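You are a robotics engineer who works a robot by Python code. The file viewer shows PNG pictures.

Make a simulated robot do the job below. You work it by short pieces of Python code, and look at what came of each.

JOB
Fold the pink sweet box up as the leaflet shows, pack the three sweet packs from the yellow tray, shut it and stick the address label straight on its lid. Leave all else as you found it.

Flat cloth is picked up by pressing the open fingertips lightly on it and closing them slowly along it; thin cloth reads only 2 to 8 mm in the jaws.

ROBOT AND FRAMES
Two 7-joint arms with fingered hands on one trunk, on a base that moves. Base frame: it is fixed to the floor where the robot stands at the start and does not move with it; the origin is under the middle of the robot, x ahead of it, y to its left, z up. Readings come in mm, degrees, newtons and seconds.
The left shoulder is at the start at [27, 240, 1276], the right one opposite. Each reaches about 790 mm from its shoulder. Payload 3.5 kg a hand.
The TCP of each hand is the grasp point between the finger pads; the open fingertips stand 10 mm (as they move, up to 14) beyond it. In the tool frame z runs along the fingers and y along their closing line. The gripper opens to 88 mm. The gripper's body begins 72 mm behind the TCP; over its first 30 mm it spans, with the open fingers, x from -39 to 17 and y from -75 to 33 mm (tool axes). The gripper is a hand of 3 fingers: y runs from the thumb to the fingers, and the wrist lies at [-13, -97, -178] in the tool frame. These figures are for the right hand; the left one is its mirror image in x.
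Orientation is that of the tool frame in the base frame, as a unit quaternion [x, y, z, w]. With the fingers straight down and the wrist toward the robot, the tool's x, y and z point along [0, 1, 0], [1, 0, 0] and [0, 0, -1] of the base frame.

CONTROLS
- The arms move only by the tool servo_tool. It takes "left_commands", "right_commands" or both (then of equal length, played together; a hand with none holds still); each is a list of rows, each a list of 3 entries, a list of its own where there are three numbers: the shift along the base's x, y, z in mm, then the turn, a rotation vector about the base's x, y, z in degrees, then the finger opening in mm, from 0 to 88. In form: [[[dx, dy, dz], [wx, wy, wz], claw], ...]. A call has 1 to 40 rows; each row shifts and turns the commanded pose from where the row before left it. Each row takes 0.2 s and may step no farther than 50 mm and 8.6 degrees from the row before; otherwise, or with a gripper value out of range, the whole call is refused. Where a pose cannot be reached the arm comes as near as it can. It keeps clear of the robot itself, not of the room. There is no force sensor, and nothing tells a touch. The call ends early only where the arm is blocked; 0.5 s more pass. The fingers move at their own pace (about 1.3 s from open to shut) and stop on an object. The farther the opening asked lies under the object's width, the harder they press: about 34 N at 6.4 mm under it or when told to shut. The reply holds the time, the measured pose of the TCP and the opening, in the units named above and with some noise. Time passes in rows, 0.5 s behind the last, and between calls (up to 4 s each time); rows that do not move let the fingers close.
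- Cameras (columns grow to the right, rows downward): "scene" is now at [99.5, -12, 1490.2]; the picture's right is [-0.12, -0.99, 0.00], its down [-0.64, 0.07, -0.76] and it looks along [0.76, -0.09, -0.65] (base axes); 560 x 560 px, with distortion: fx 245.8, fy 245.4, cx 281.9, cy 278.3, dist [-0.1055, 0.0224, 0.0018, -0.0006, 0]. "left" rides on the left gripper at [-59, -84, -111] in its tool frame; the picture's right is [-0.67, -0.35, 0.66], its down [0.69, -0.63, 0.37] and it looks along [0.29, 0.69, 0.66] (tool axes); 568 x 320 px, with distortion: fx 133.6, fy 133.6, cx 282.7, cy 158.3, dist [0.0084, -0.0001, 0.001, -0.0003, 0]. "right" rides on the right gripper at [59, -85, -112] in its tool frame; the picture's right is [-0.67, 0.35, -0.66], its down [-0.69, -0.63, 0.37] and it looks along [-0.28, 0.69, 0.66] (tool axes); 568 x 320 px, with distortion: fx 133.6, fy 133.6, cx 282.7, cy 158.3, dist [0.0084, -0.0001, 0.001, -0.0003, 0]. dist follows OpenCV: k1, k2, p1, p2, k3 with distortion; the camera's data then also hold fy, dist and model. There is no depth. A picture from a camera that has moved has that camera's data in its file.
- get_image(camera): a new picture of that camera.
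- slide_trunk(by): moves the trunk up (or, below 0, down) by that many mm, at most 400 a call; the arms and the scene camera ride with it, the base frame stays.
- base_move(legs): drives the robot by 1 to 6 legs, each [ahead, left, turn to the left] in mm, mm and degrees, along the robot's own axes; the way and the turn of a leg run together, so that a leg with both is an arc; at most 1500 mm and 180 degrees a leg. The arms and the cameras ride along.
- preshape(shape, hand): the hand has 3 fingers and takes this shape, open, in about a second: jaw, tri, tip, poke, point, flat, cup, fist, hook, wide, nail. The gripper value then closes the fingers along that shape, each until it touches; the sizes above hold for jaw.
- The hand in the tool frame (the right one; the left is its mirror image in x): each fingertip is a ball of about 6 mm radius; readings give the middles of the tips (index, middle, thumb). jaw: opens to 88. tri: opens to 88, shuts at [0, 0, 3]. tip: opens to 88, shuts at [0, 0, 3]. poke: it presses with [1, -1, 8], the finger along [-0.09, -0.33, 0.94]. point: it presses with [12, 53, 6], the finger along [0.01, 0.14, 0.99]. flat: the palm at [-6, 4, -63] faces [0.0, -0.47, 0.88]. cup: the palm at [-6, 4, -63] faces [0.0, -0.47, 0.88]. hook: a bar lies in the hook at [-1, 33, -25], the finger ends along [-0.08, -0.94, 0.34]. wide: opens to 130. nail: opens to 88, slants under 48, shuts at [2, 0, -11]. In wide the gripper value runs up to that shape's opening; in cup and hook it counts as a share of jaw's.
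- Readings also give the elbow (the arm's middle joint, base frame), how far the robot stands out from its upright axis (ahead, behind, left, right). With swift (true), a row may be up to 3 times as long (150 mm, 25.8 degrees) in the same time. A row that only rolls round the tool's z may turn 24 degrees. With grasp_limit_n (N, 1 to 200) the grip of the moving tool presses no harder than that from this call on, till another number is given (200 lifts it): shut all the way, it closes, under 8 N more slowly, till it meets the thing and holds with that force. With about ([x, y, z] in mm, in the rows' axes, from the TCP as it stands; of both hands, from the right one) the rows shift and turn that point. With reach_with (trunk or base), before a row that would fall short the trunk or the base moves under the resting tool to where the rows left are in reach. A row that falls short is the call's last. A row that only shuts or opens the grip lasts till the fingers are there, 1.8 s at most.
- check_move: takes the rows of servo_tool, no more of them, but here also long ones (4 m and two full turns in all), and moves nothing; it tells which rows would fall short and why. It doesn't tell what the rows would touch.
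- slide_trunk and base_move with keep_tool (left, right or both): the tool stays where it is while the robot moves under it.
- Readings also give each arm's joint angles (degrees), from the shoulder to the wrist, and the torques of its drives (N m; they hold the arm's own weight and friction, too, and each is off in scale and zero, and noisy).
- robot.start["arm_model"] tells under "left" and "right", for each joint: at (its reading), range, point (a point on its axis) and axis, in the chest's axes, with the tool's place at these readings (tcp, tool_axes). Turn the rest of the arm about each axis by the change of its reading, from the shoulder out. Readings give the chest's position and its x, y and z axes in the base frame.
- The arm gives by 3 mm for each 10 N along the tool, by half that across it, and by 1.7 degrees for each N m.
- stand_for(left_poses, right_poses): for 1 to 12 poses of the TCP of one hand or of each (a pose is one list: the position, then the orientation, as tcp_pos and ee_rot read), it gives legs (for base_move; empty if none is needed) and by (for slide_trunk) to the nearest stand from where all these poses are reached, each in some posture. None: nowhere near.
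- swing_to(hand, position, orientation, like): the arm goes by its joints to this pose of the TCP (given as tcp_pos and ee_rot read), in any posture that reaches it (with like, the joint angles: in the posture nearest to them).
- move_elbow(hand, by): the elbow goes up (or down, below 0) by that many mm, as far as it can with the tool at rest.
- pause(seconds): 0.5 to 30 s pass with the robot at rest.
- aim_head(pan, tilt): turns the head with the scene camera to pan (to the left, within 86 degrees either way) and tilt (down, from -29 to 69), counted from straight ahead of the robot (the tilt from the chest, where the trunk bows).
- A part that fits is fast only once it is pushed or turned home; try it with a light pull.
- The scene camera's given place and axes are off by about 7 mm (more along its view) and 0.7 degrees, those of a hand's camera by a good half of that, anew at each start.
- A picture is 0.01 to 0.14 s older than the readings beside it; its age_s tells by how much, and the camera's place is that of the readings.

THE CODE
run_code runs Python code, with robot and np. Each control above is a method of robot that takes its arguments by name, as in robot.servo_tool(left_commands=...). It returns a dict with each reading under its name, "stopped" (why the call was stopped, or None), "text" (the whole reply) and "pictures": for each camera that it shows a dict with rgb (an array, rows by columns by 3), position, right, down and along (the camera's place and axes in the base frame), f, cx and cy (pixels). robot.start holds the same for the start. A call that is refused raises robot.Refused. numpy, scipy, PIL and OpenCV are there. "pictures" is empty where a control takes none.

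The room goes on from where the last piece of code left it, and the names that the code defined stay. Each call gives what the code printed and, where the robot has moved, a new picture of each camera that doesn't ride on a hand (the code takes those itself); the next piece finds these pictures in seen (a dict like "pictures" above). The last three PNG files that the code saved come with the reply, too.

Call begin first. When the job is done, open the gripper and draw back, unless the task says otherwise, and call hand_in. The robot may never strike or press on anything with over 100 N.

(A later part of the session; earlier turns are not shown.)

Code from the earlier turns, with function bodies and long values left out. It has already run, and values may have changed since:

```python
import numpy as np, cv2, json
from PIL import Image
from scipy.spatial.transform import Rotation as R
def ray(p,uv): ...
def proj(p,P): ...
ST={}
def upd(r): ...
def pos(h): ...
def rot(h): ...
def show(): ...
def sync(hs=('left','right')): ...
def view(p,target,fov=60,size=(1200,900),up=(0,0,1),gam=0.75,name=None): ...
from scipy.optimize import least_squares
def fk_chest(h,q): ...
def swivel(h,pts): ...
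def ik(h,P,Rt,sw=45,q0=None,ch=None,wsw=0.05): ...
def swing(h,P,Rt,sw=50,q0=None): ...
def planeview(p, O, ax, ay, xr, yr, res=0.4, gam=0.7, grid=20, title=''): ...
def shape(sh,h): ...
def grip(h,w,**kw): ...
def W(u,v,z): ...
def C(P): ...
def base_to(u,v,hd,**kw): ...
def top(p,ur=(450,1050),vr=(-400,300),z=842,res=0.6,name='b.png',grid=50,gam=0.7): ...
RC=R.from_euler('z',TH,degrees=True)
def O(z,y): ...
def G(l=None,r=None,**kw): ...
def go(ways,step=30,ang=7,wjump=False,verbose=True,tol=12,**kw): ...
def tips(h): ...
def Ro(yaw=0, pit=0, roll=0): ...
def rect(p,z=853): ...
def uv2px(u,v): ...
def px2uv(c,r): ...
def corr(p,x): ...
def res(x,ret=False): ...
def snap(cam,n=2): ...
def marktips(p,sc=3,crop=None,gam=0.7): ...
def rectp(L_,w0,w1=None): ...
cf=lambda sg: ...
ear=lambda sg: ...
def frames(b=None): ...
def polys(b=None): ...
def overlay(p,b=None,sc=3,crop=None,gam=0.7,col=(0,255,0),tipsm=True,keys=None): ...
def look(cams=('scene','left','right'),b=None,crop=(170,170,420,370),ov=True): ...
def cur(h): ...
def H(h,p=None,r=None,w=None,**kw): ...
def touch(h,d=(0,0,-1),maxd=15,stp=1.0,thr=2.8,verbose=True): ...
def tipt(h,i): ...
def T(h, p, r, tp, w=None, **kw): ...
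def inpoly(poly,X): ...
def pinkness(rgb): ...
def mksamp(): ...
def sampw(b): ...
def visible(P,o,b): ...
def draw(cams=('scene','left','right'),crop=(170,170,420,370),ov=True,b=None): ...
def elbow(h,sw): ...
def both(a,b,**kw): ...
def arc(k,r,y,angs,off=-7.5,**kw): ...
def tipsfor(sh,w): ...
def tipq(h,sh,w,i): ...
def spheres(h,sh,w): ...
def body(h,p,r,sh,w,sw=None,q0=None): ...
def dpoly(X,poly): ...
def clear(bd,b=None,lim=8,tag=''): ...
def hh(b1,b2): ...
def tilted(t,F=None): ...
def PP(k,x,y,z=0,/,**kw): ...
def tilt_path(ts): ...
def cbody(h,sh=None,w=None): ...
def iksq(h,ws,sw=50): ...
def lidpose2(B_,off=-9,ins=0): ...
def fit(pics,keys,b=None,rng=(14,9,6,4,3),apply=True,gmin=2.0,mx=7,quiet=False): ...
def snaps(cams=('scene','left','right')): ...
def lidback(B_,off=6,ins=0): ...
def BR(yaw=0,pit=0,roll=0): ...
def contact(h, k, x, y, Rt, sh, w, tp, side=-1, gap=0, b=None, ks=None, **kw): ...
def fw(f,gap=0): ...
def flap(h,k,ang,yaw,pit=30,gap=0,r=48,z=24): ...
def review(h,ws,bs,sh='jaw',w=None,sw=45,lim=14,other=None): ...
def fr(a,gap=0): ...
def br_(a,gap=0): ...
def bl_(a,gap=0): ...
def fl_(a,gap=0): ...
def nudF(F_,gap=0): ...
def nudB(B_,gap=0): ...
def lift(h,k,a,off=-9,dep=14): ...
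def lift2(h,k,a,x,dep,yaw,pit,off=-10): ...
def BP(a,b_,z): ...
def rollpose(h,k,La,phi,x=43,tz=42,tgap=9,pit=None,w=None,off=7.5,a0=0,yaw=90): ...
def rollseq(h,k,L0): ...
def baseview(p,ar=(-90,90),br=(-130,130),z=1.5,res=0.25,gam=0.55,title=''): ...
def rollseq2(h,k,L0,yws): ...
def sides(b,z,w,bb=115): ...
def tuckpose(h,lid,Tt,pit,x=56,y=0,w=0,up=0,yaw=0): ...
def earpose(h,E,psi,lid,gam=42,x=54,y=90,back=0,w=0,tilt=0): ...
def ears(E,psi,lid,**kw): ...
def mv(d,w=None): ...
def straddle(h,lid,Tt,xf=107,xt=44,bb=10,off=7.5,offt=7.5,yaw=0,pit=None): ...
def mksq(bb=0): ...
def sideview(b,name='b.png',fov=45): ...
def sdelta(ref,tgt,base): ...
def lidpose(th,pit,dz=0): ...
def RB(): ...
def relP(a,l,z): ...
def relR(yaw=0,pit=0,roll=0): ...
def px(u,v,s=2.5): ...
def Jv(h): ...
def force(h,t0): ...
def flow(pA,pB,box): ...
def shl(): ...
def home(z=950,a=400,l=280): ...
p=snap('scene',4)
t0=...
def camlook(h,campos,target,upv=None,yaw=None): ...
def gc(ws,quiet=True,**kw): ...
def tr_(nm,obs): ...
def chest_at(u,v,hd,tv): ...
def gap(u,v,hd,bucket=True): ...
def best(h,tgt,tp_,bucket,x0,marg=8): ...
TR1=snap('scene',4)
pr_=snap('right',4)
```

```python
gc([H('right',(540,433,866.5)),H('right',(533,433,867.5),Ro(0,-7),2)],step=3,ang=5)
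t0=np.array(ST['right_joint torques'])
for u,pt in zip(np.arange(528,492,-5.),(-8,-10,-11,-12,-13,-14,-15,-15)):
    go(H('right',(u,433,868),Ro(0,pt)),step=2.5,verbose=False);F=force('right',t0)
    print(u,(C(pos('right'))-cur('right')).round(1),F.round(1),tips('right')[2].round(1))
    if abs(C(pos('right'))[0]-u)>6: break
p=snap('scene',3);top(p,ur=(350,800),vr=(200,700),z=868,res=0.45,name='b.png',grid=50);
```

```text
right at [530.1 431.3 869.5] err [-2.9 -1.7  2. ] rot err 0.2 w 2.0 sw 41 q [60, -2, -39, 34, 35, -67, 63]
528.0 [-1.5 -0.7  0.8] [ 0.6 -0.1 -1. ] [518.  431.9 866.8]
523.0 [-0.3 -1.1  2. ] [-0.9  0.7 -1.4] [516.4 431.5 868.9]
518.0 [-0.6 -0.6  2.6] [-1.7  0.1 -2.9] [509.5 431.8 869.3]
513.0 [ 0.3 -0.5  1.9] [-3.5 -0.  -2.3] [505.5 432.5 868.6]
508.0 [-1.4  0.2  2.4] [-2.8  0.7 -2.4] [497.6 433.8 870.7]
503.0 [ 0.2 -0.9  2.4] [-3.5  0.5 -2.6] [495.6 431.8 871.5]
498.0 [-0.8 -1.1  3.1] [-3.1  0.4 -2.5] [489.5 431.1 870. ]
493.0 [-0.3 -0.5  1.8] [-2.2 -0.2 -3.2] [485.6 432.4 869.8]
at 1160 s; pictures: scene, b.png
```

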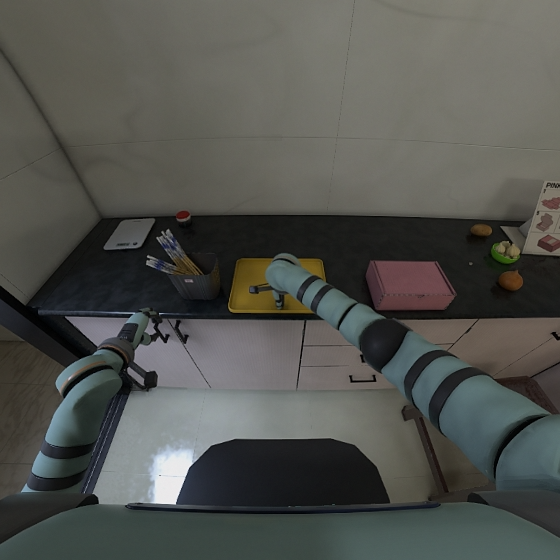

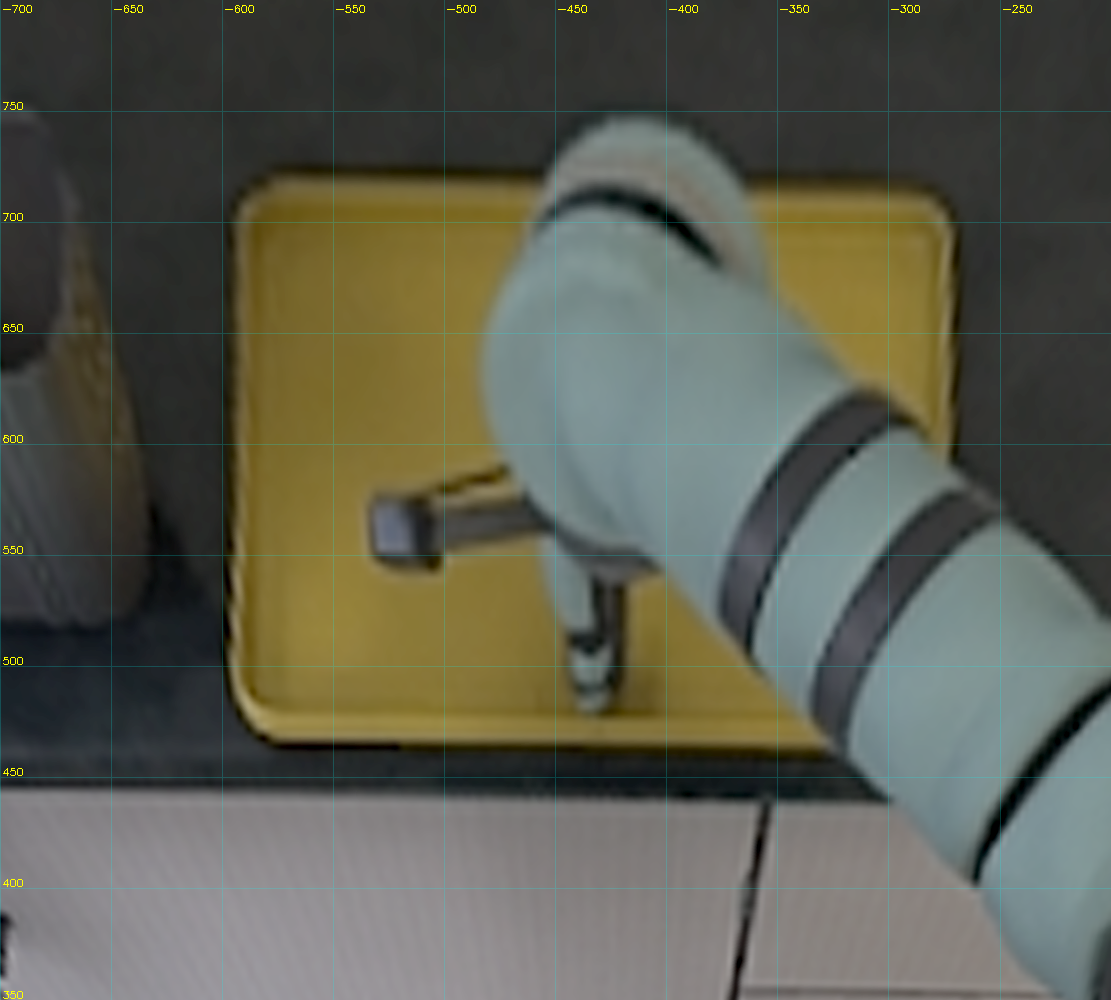

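```python
gc([H('right',(490,433,864)),H('right',(410,433,864))],step=4)
print(tips('right'))
p=snap('scene',3);top(p,ur=(300,750),vr=(200,700),z=868,res=0.45,name='b.png',grid=50);
pl_=snap('left',4);view(pl_,W(420,560,850),fov=80,size=(1300,900),name='a.png',gam=0.6);
```

```text
right at [407.5 432.4 866.4] err [-2.5 -0.6  2.4] rot err 0.2 w 2.5 sw 36 q [41, 6, -44, 75, 45, -100, 83]
[[413.2 437.2 861.3]
 [414.  424.  861.7]
 [399.6 431.3 865.9]]
at 1165 s; pictures: scene, b.png, a.png
```

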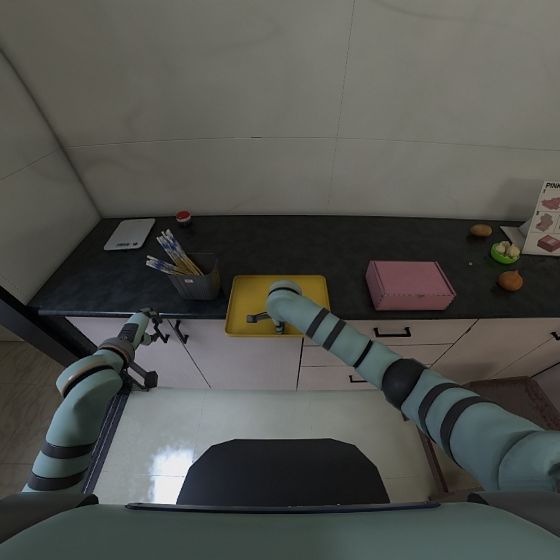

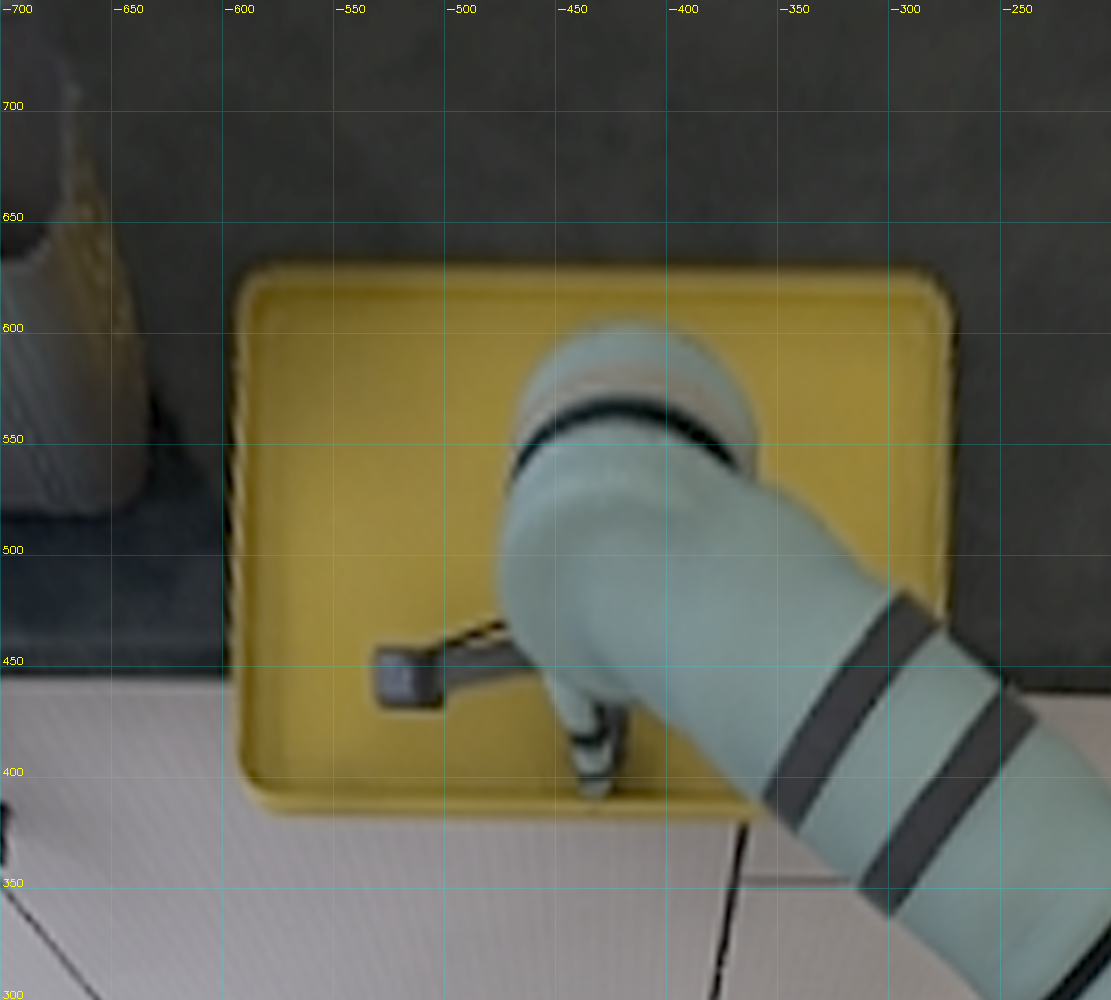

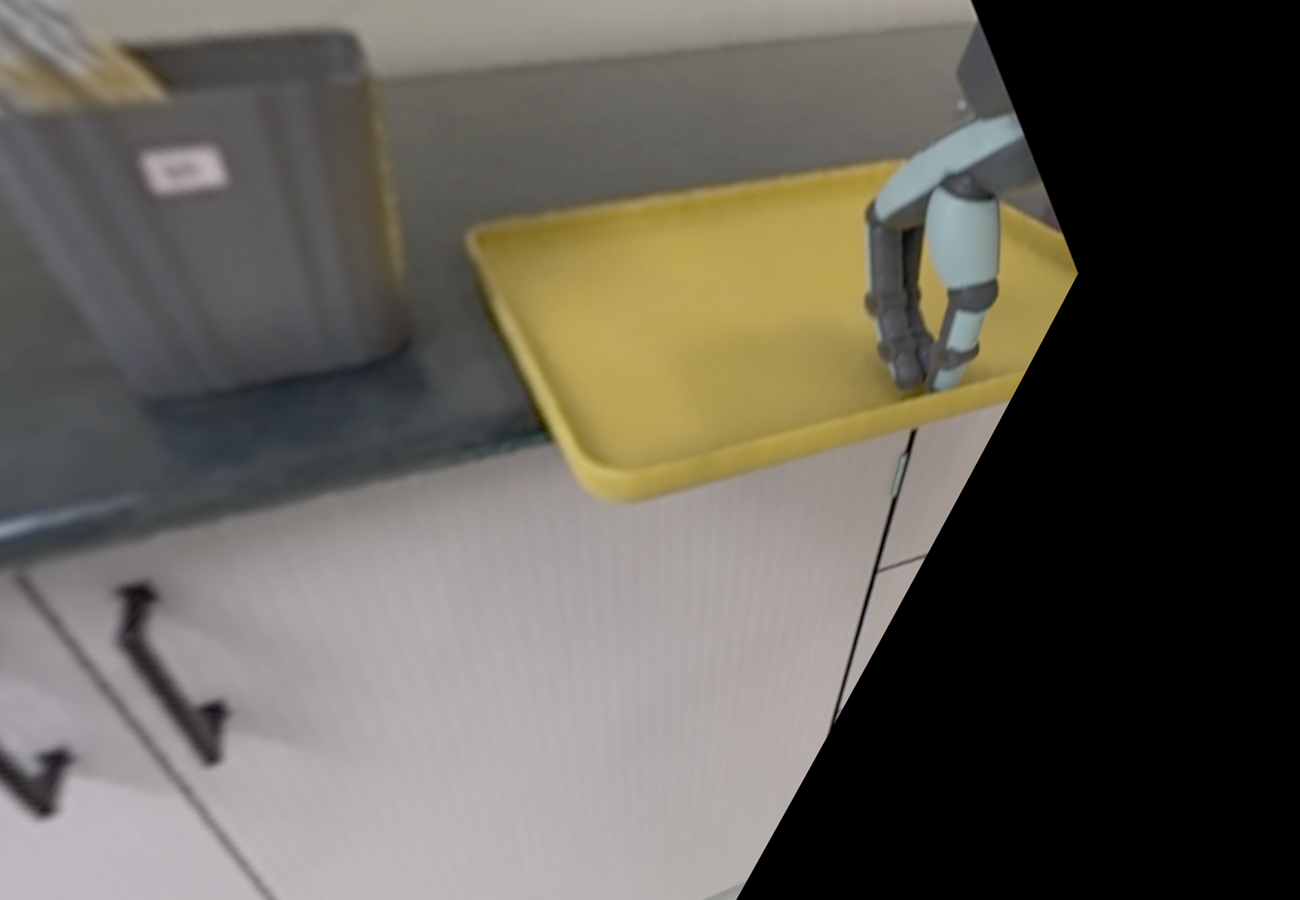

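```python
gc([H('right',(418,433,866)),H('right',(418,433,930),Ro(0,-5)),H('right',(400,150,1080),Ro(20,30),20)],step=20)
p=snap('scene',3);top(p,ur=(300,750),vr=(200,700),z=869,res=0.45,name='b.png',grid=50)
upd(robot.slide_trunk(by=-130,keep_tool='right'));sync();shl()
GP=np.array([418,554,853.]);RG=Ro(-53,90)
for o in sorted(ik('left',W(*GP),RG,50),key=lambda o:o[0]): print(round(o[0],1),round(o[1]),o[2].round())
print(C(pos('left')),ST['left_joint angles'])
```

```text
right at [ 396.1  148.9 1081.1] err [-3.9 -1.1  1.1] rot err 0.1 w 18.7 sw 81 q [10, 74, -19, 128, 39, -39, 57]
travel [-221.0, 234.0] chest [  18.   -5. 1144.] shoulders [[55.0, 235.0, 1140.0], [57.0, -244.0, 1140.0]] bow 8.4 out [495.0, 251.0, 421.0, 608.0]
0.0 50 [ 18.  29. -30.  75. -15.  75.  10.]
0.0 50 [ 18.  29. -30.  75. -15.  75.  10.]
0.0 50 [ 18.  29. -30.  75. -15.  75.  10.]
0.0 50 [ 18.  29. -30.  75. -15.  75.  10.]
0.1 2 [ 13.   2.   9.  75. 161. -87. -94.]
[329.5 717.3 872.7] [-16.8, 22.6, 4.1, 143.0, 26.3, -59.0, 31.4]
at 1172 s; pictures: scene, b.png
```

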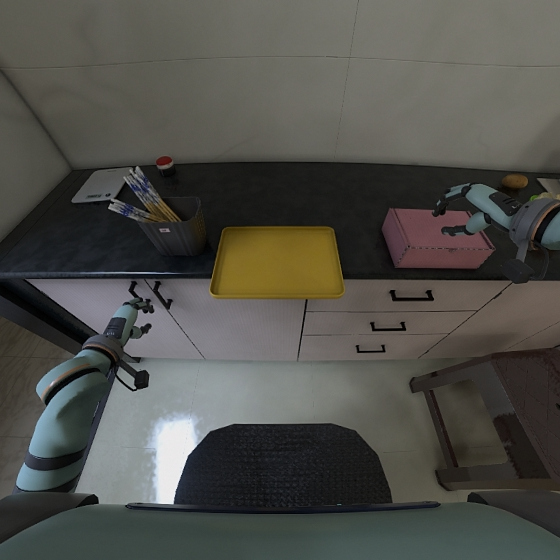

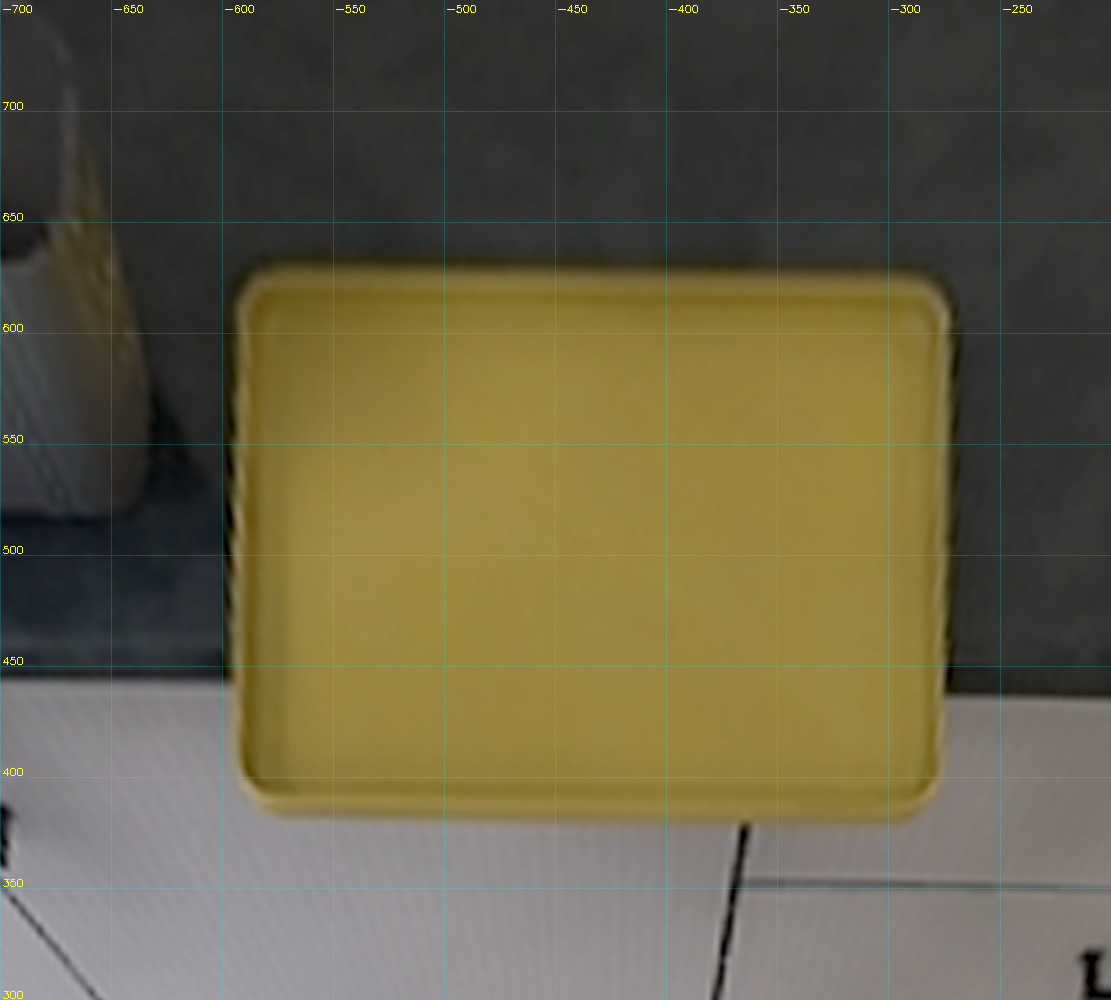

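```python
dg=np.array([np.cos(np.radians(-53)),np.sin(np.radians(-53)),0])
GP=np.array([420,553,853.])
gc([G(l=((350,690,860),Ro(-25,60),56),r=((330,230,960),Ro(45,35),20)),G(l=(GP-100*dg,RG,56),r=((310,370,860),Ro(62,42),20))],step=25)
elbow('left',45)
gc([H('left',GP-55*dg)],step=10)
pr_=snap('right',4);view(pr_,W(400,570,850),fov=60,size=(1300,900),name='a.png',gam=0.6)
pl_=snap('left',4);view(pl_,W(420,560,850),fov=80,size=(1300,900),name='b.png',gam=0.6);print(tips('left'))
```

```text
left at [359.1 634.2 853.4] err [-0.7  1.4  0.4] rot err 0.4 w 59.2 sw 70 q [7, 42, -30, 83, -11, 83, 7]
right at [309.2 372.3 858. ] err [-0.8  2.3 -2. ] rot err 0.5 w 18.8 sw 74 q [24, 58, -52, 127, 30, -7, 19]
left swivel now 47 [ 0.1  1.4 -0.6]
left at [386.8 599.5 849.4] err [-0.1  2.5 -3.6] rot err 0.0 w 59.2 sw 40 q [7, 25, -13, 80, -34, 79, 23]
[[383.5 593.1 883.8]
 [396.6 601.4 883.1]
 [388.4 596.6 814.4]]
at 1179 s; pictures: scene, a.png, b.png
```

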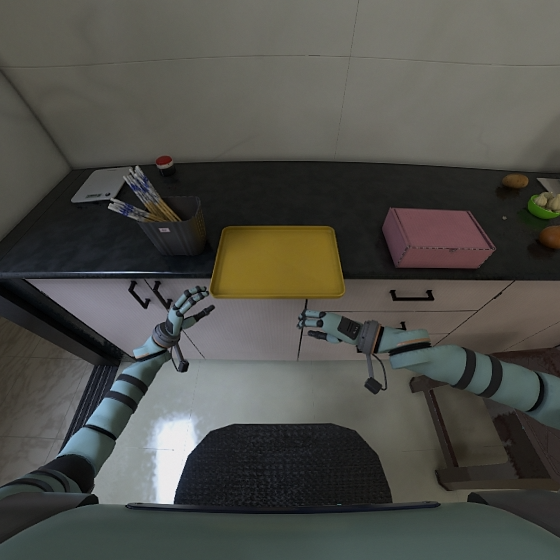

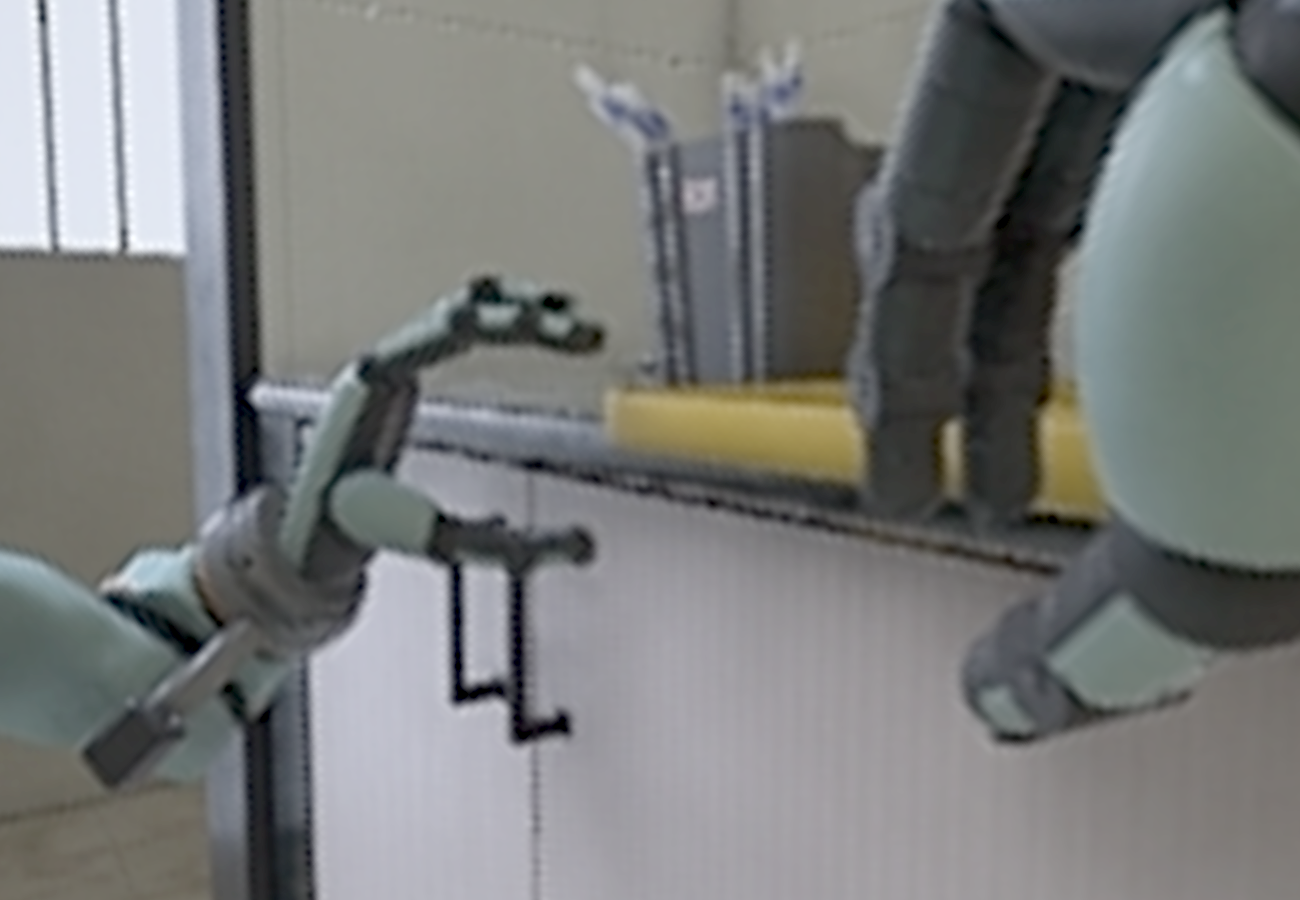

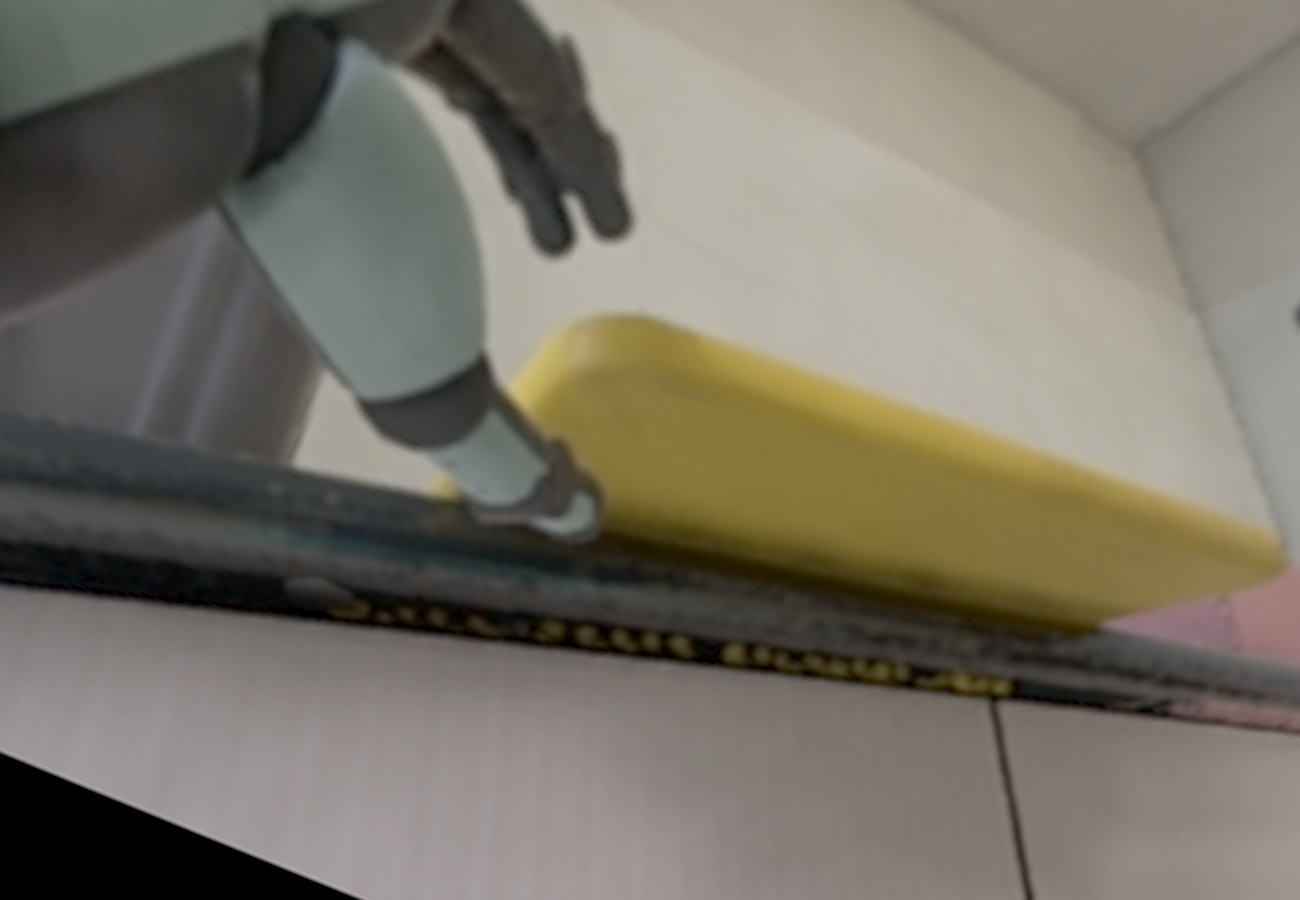

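```python
gc([H('left',GP-55*dg+[0,0,3]),H('left',GP+[-1,-1,3])],step=8)
print(tips('left'))
gc([H('left',GP+[-1,-1,2],None,20)],step=8);grip('left',12)
print(tips('left'))
grip('left',0,grasp_limit_n=200);upd(robot.pause(seconds=0.6))
print(ST['left_width'],tips('left'),ST['left_fingertips'])
pr_=snap('right',4);view(pr_,W(400,570,850),fov=50,size=(1300,900),name='a.png',gam=0.6)
p=snap('scene',3);view(p,W(450,500,860),fov=40,size=(1200,900),name='b.png',gam=0.6);
```

```text
left at [417.6 554.7 854.2] err [-1.4  2.7 -1.8] rot err 0.2 w 59.2 sw 33 q [13, 20, -16, 76, -34, 75, 22]
[[414.2 548.2 888.6]
 [427.3 556.6 887.9]
 [419.2 551.9 819.2]]
left at [417.5 554.5 853.7] err [-1.5  2.5 -1.3] rot err 0.1 w 33.8 sw 33 q [13, 20, -16, 76, -34, 74, 22]
[[416.8 547.5 864.7]
 [427.2 556.3 865.7]
 [419.2 551.3 843.9]]
0.0 [[415.1 548.2 856.7]
 [426.7 556.8 858.6]
 [419.5 552.3 847.9]] [[-5.6, 2.3, 2.1], [8.9, 4.2, 2.1], [0.4, -6.5, 1.5]]
at 1185 s; pictures: scene, a.png, b.png
```

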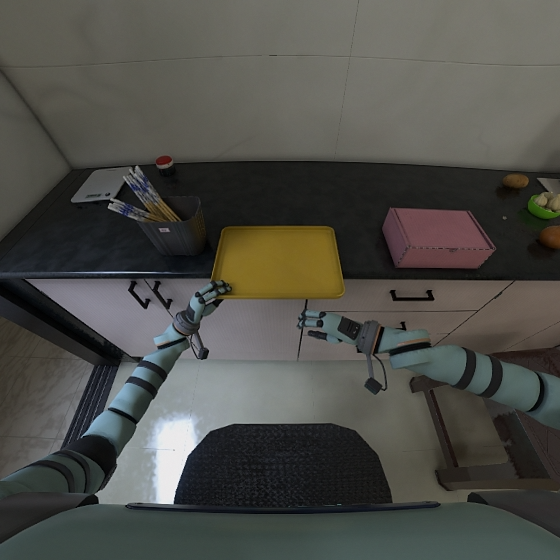

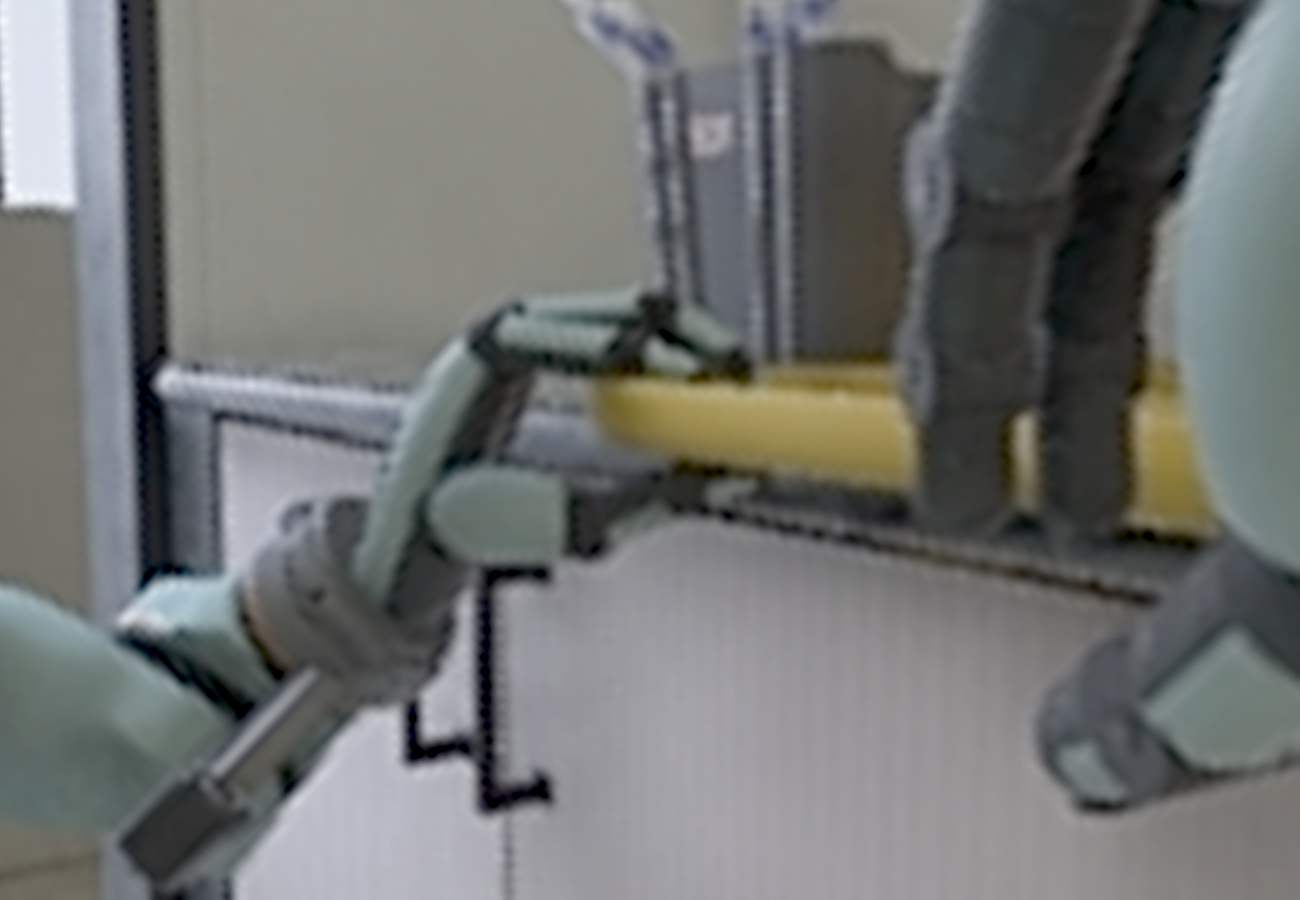

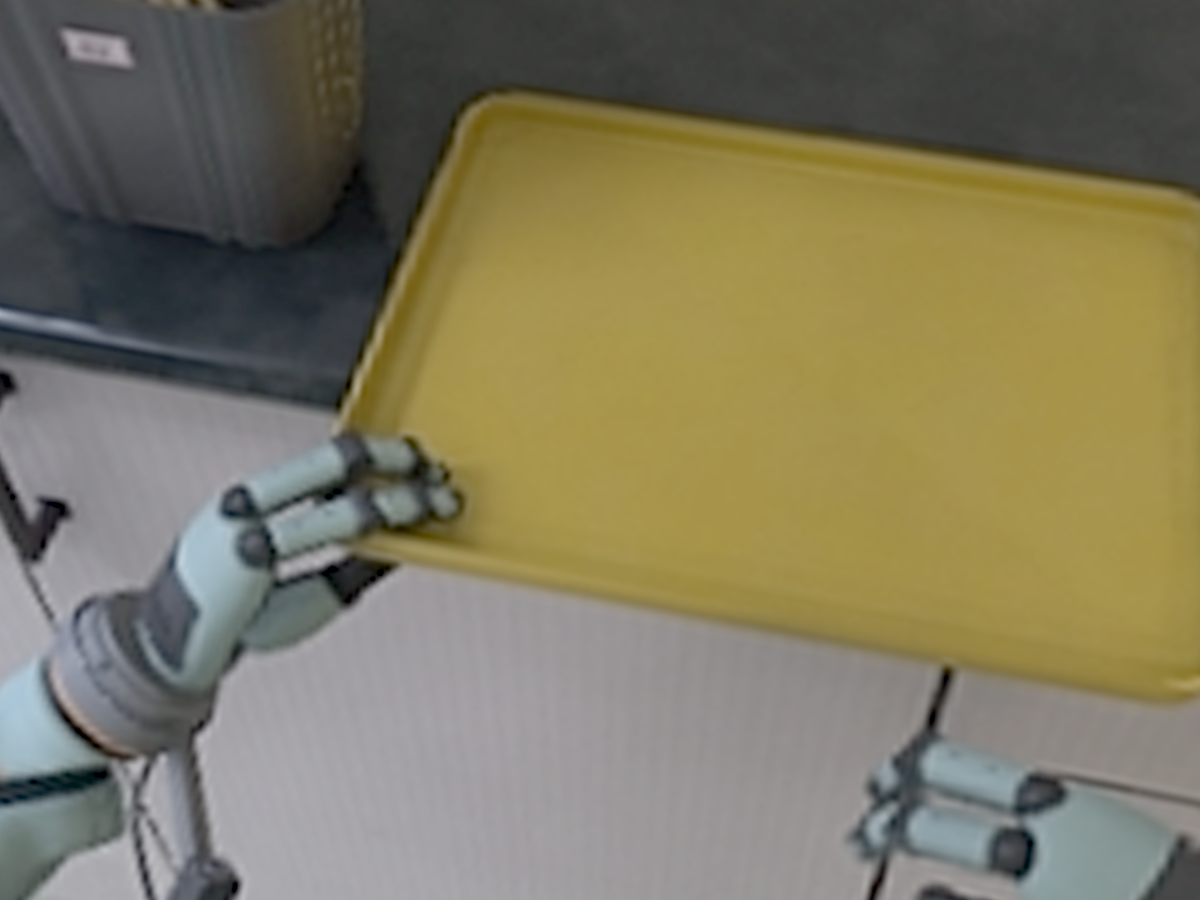

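```python
def rrect(a,b,r,z,n=6):
    P=[]
    for k,(sx,sy) in enumerate(((1,1),(-1,1),(-1,-1),(1,-1))):
        for t in np.linspace(0,np.pi/2,n)+k*np.pi/2: P.append((sx*(a-r)+r*np.cos(t),sy*(b-r)+r*np.sin(t),z))
    return np.array(P)
TD=dict(a=121.,b=160.,r=22.,h=17.)
def traypts(d=None):
    d=d or TD
    return np.vstack([rrect(d['a'],d['b'],d['r'],d['h']),rrect(d['a']-3.5,d['b']-3.5,d['r']-3,4),rrect(d['a']-7,d['b']-7,d['r']-6,0)])
def ymask(p,sc=3):
    im=cv2.resize(p['rgb'],None,fx=sc,fy=sc,interpolation=cv2.INTER_CUBIC).astype(float)
    yv=(im[...,0]+im[...,1])/2-im[...,2];m=(yv>0.3*(im[...,0]+im[...,1])/2+6)&(im[...,0]>im[...,1]*1.02)&(im[...,1]>im[...,0]*0.74)
    m=cv2.morphologyEx(m.astype(np.uint8),cv2.MORPH_OPEN,np.ones((5,5),np.uint8))
    return m
ANG=np.linspace(0,2*np.pi,72,endpoint=False);DIRS=np.c_[np.cos(ANG),np.sin(ANG)]
def tfit(pics,pose,fitdims=False,prior=0.004,verbose=True,pad=40):
    # pose=(Rotation,t) tray->counter
    obs=[]
    for p in pics:
        m=ymask(p);uv=proj(p,RC.apply(pose[0].apply(traypts())+pose[1]))
        roi=np.zeros_like(m);cv2.fillConvexPoly(roi,cv2.convexHull((np.clip(uv,-2000,3000)*3+1).astype(np.int32)),1);roi=cv2.dilate(roi,np.ones((pad*2+1,pad*2+1),np.uint8))
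        n,lab,stt,_=cv2.connectedComponentsWithStats(m*roi)
        keep=[i for i in range(1,n) if stt[i,4]>0.05*stt[1:,4].max()]
        pts=np.argwhere(np.isin(lab,keep))[:,::-1];hull=cv2.convexHull(pts.astype(np.int32))[:,0]
        hull=(hull+0.5)/3-0.5
        c_=RC.apply(pose[1])-p['position'];c_/=np.linalg.norm(c_);e1=np.cross(c_,[0.1,0.2,1]);e1/=np.linalg.norm(e1);e2=np.cross(c_,e1)
        d=ray(p,hull);xy=np.c_[d@e1,d@e2]/(d@c_)[:,None]*p['f']
        S=xy@DIRS.T;j=S.argmax(0);Hh,Ww=p['rgb'].shape[:2]
        ok=(hull[j,0]>2)&(hull[j,0]<Ww-3)&(hull[j,1]>2)&(hull[j,1]<Hh-3)
        obs.append((p,c_,e1,e2,S.max(0),ok))
    def mk(x):
        d=dict(TD)
        if fitdims: d.update(a=TD['a']+x[6],b=TD['b']+x[7],h=TD['h']+x[8])
        return (R.from_rotvec(x[3:6]/200)*pose[0],pose[1]+x[:3]),d
    def f(x):
        x=x-100;(Rr,t),d=mk(x);P=RC.apply(Rr.apply(traypts(d))+t);out=[]
        for p,c_,e1,e2,S,ok in obs:
            q=P-p['position'];xy=np.c_[q@e1,q@e2]/(q@c_)[:,None]*p['f']
            out.append(((xy@DIRS.T).max(0)-S)[ok])
        return np.concatenate(out+[x*prior])
    x=np.full(9 if fitdims else 6,100.)
    for fs in(4,1.5,0.6): so=least_squares(f,x,loss='cauchy',f_scale=fs);x=so.x
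    ps,d=mk(x-100)
    if verbose: print('tray t',ps[1].round(1),'euler ZYX',ps[0].as_euler('ZYX',degrees=True).round(1),'res %.2f'%np.median(np.abs(so.fun)),d if fitdims else '')
    return ps
def tdraw(p,pose,name,fov=50,size=(1200,900),tgt=None,extra=()):
    v=view(p,RC.apply(pose[1]) if tgt is None else W(*tgt),fov=fov,size=size,gam=0.6);im=v['rgb'].copy()
    P=pose[0].apply(traypts())+pose[1]
    for L,col in[(P[:24],(255,0,0)),(P[48:],(0,120,255))]+list(extra):
        cv2.polylines(im,[(proj(v,RC.apply(L))*4).astype(np.int32)],True,col,1,cv2.LINE_AA,2)
    Image.fromarray(im).save(name);return v
def handpose(h): return (RC.inv()*rot(h),C(pos(h)))
def rel(h,pose):
    Rh_,ph_=handpose(h);return (Rh_.inv()*pose[0],Rh_.inv().apply(pose[1]-ph_))
def absp(h,rp):
    Rh_,ph_=handpose(h);return (Rh_*rp[0],ph_+Rh_.apply(rp[1]))
tp0=(R.from_euler('z',-0.5,degrees=True),np.array([510,434,850.]))
tp0=tfit([p],tp0);tdraw(p,tp0,'c.png');TREL=rel('left',tp0);TREL0=TREL
t0=np.array(ST['left_joint torques'])
gc([G(l=(GP+[-1,-1,25],None,0),r=((290,340,870),None,20))],step=3)
gc([H('left',GP+[-1,-1,55],None,0)],step=4)
print(ST['left_fingertips'],force('left',t0))
pr_=snap('right',4);p=snap('scene',3)
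tp1=tfit([p],absp('left',TREL));tdraw(p,tp1,'b.png');tdraw(pr_,tp1,'a.png',fov=80)
print('sag',np.degrees((rel('left',tp1)[0]*TREL0[0].inv()).as_rotvec()).round(1))
```

```text
tray t [514.5 430.9 843.3] euler ZYX [ 0.4 -3.7  1.4] res 0.22 
left at [419.6 553.5 875. ] err [ 0.6  1.5 -3. ] rot err 0.3 w 0.1 sw 33 q [12, 22, -15, 82, -32, 69, 26]
right at [289.  341.3 869.3] err [-1.   1.3 -0.7] rot err 0.3 w 18.8 sw 81 q [19, 65, -49, 132, 30, -4, 18]
left at [417.9 553.1 908. ] err [-1.1  1.1  0. ] rot err 0.2 w 0.1 sw 33 q [11, 23, -14, 89, -30, 62, 31]
[[-4.9, 2.6, 1.3], [8.2, 5.3, 2.6], [1.4, -7.1, 2.1]] [0.4 1.2 2.4]
tray t [513.2 426.2 878.6] euler ZYX [ -4.1 -11.8  13. ] res 0.29 
sag [ 4.  -3.1 13.7]
at 1190 s; pictures: scene, c.png, b.png, a.png
```

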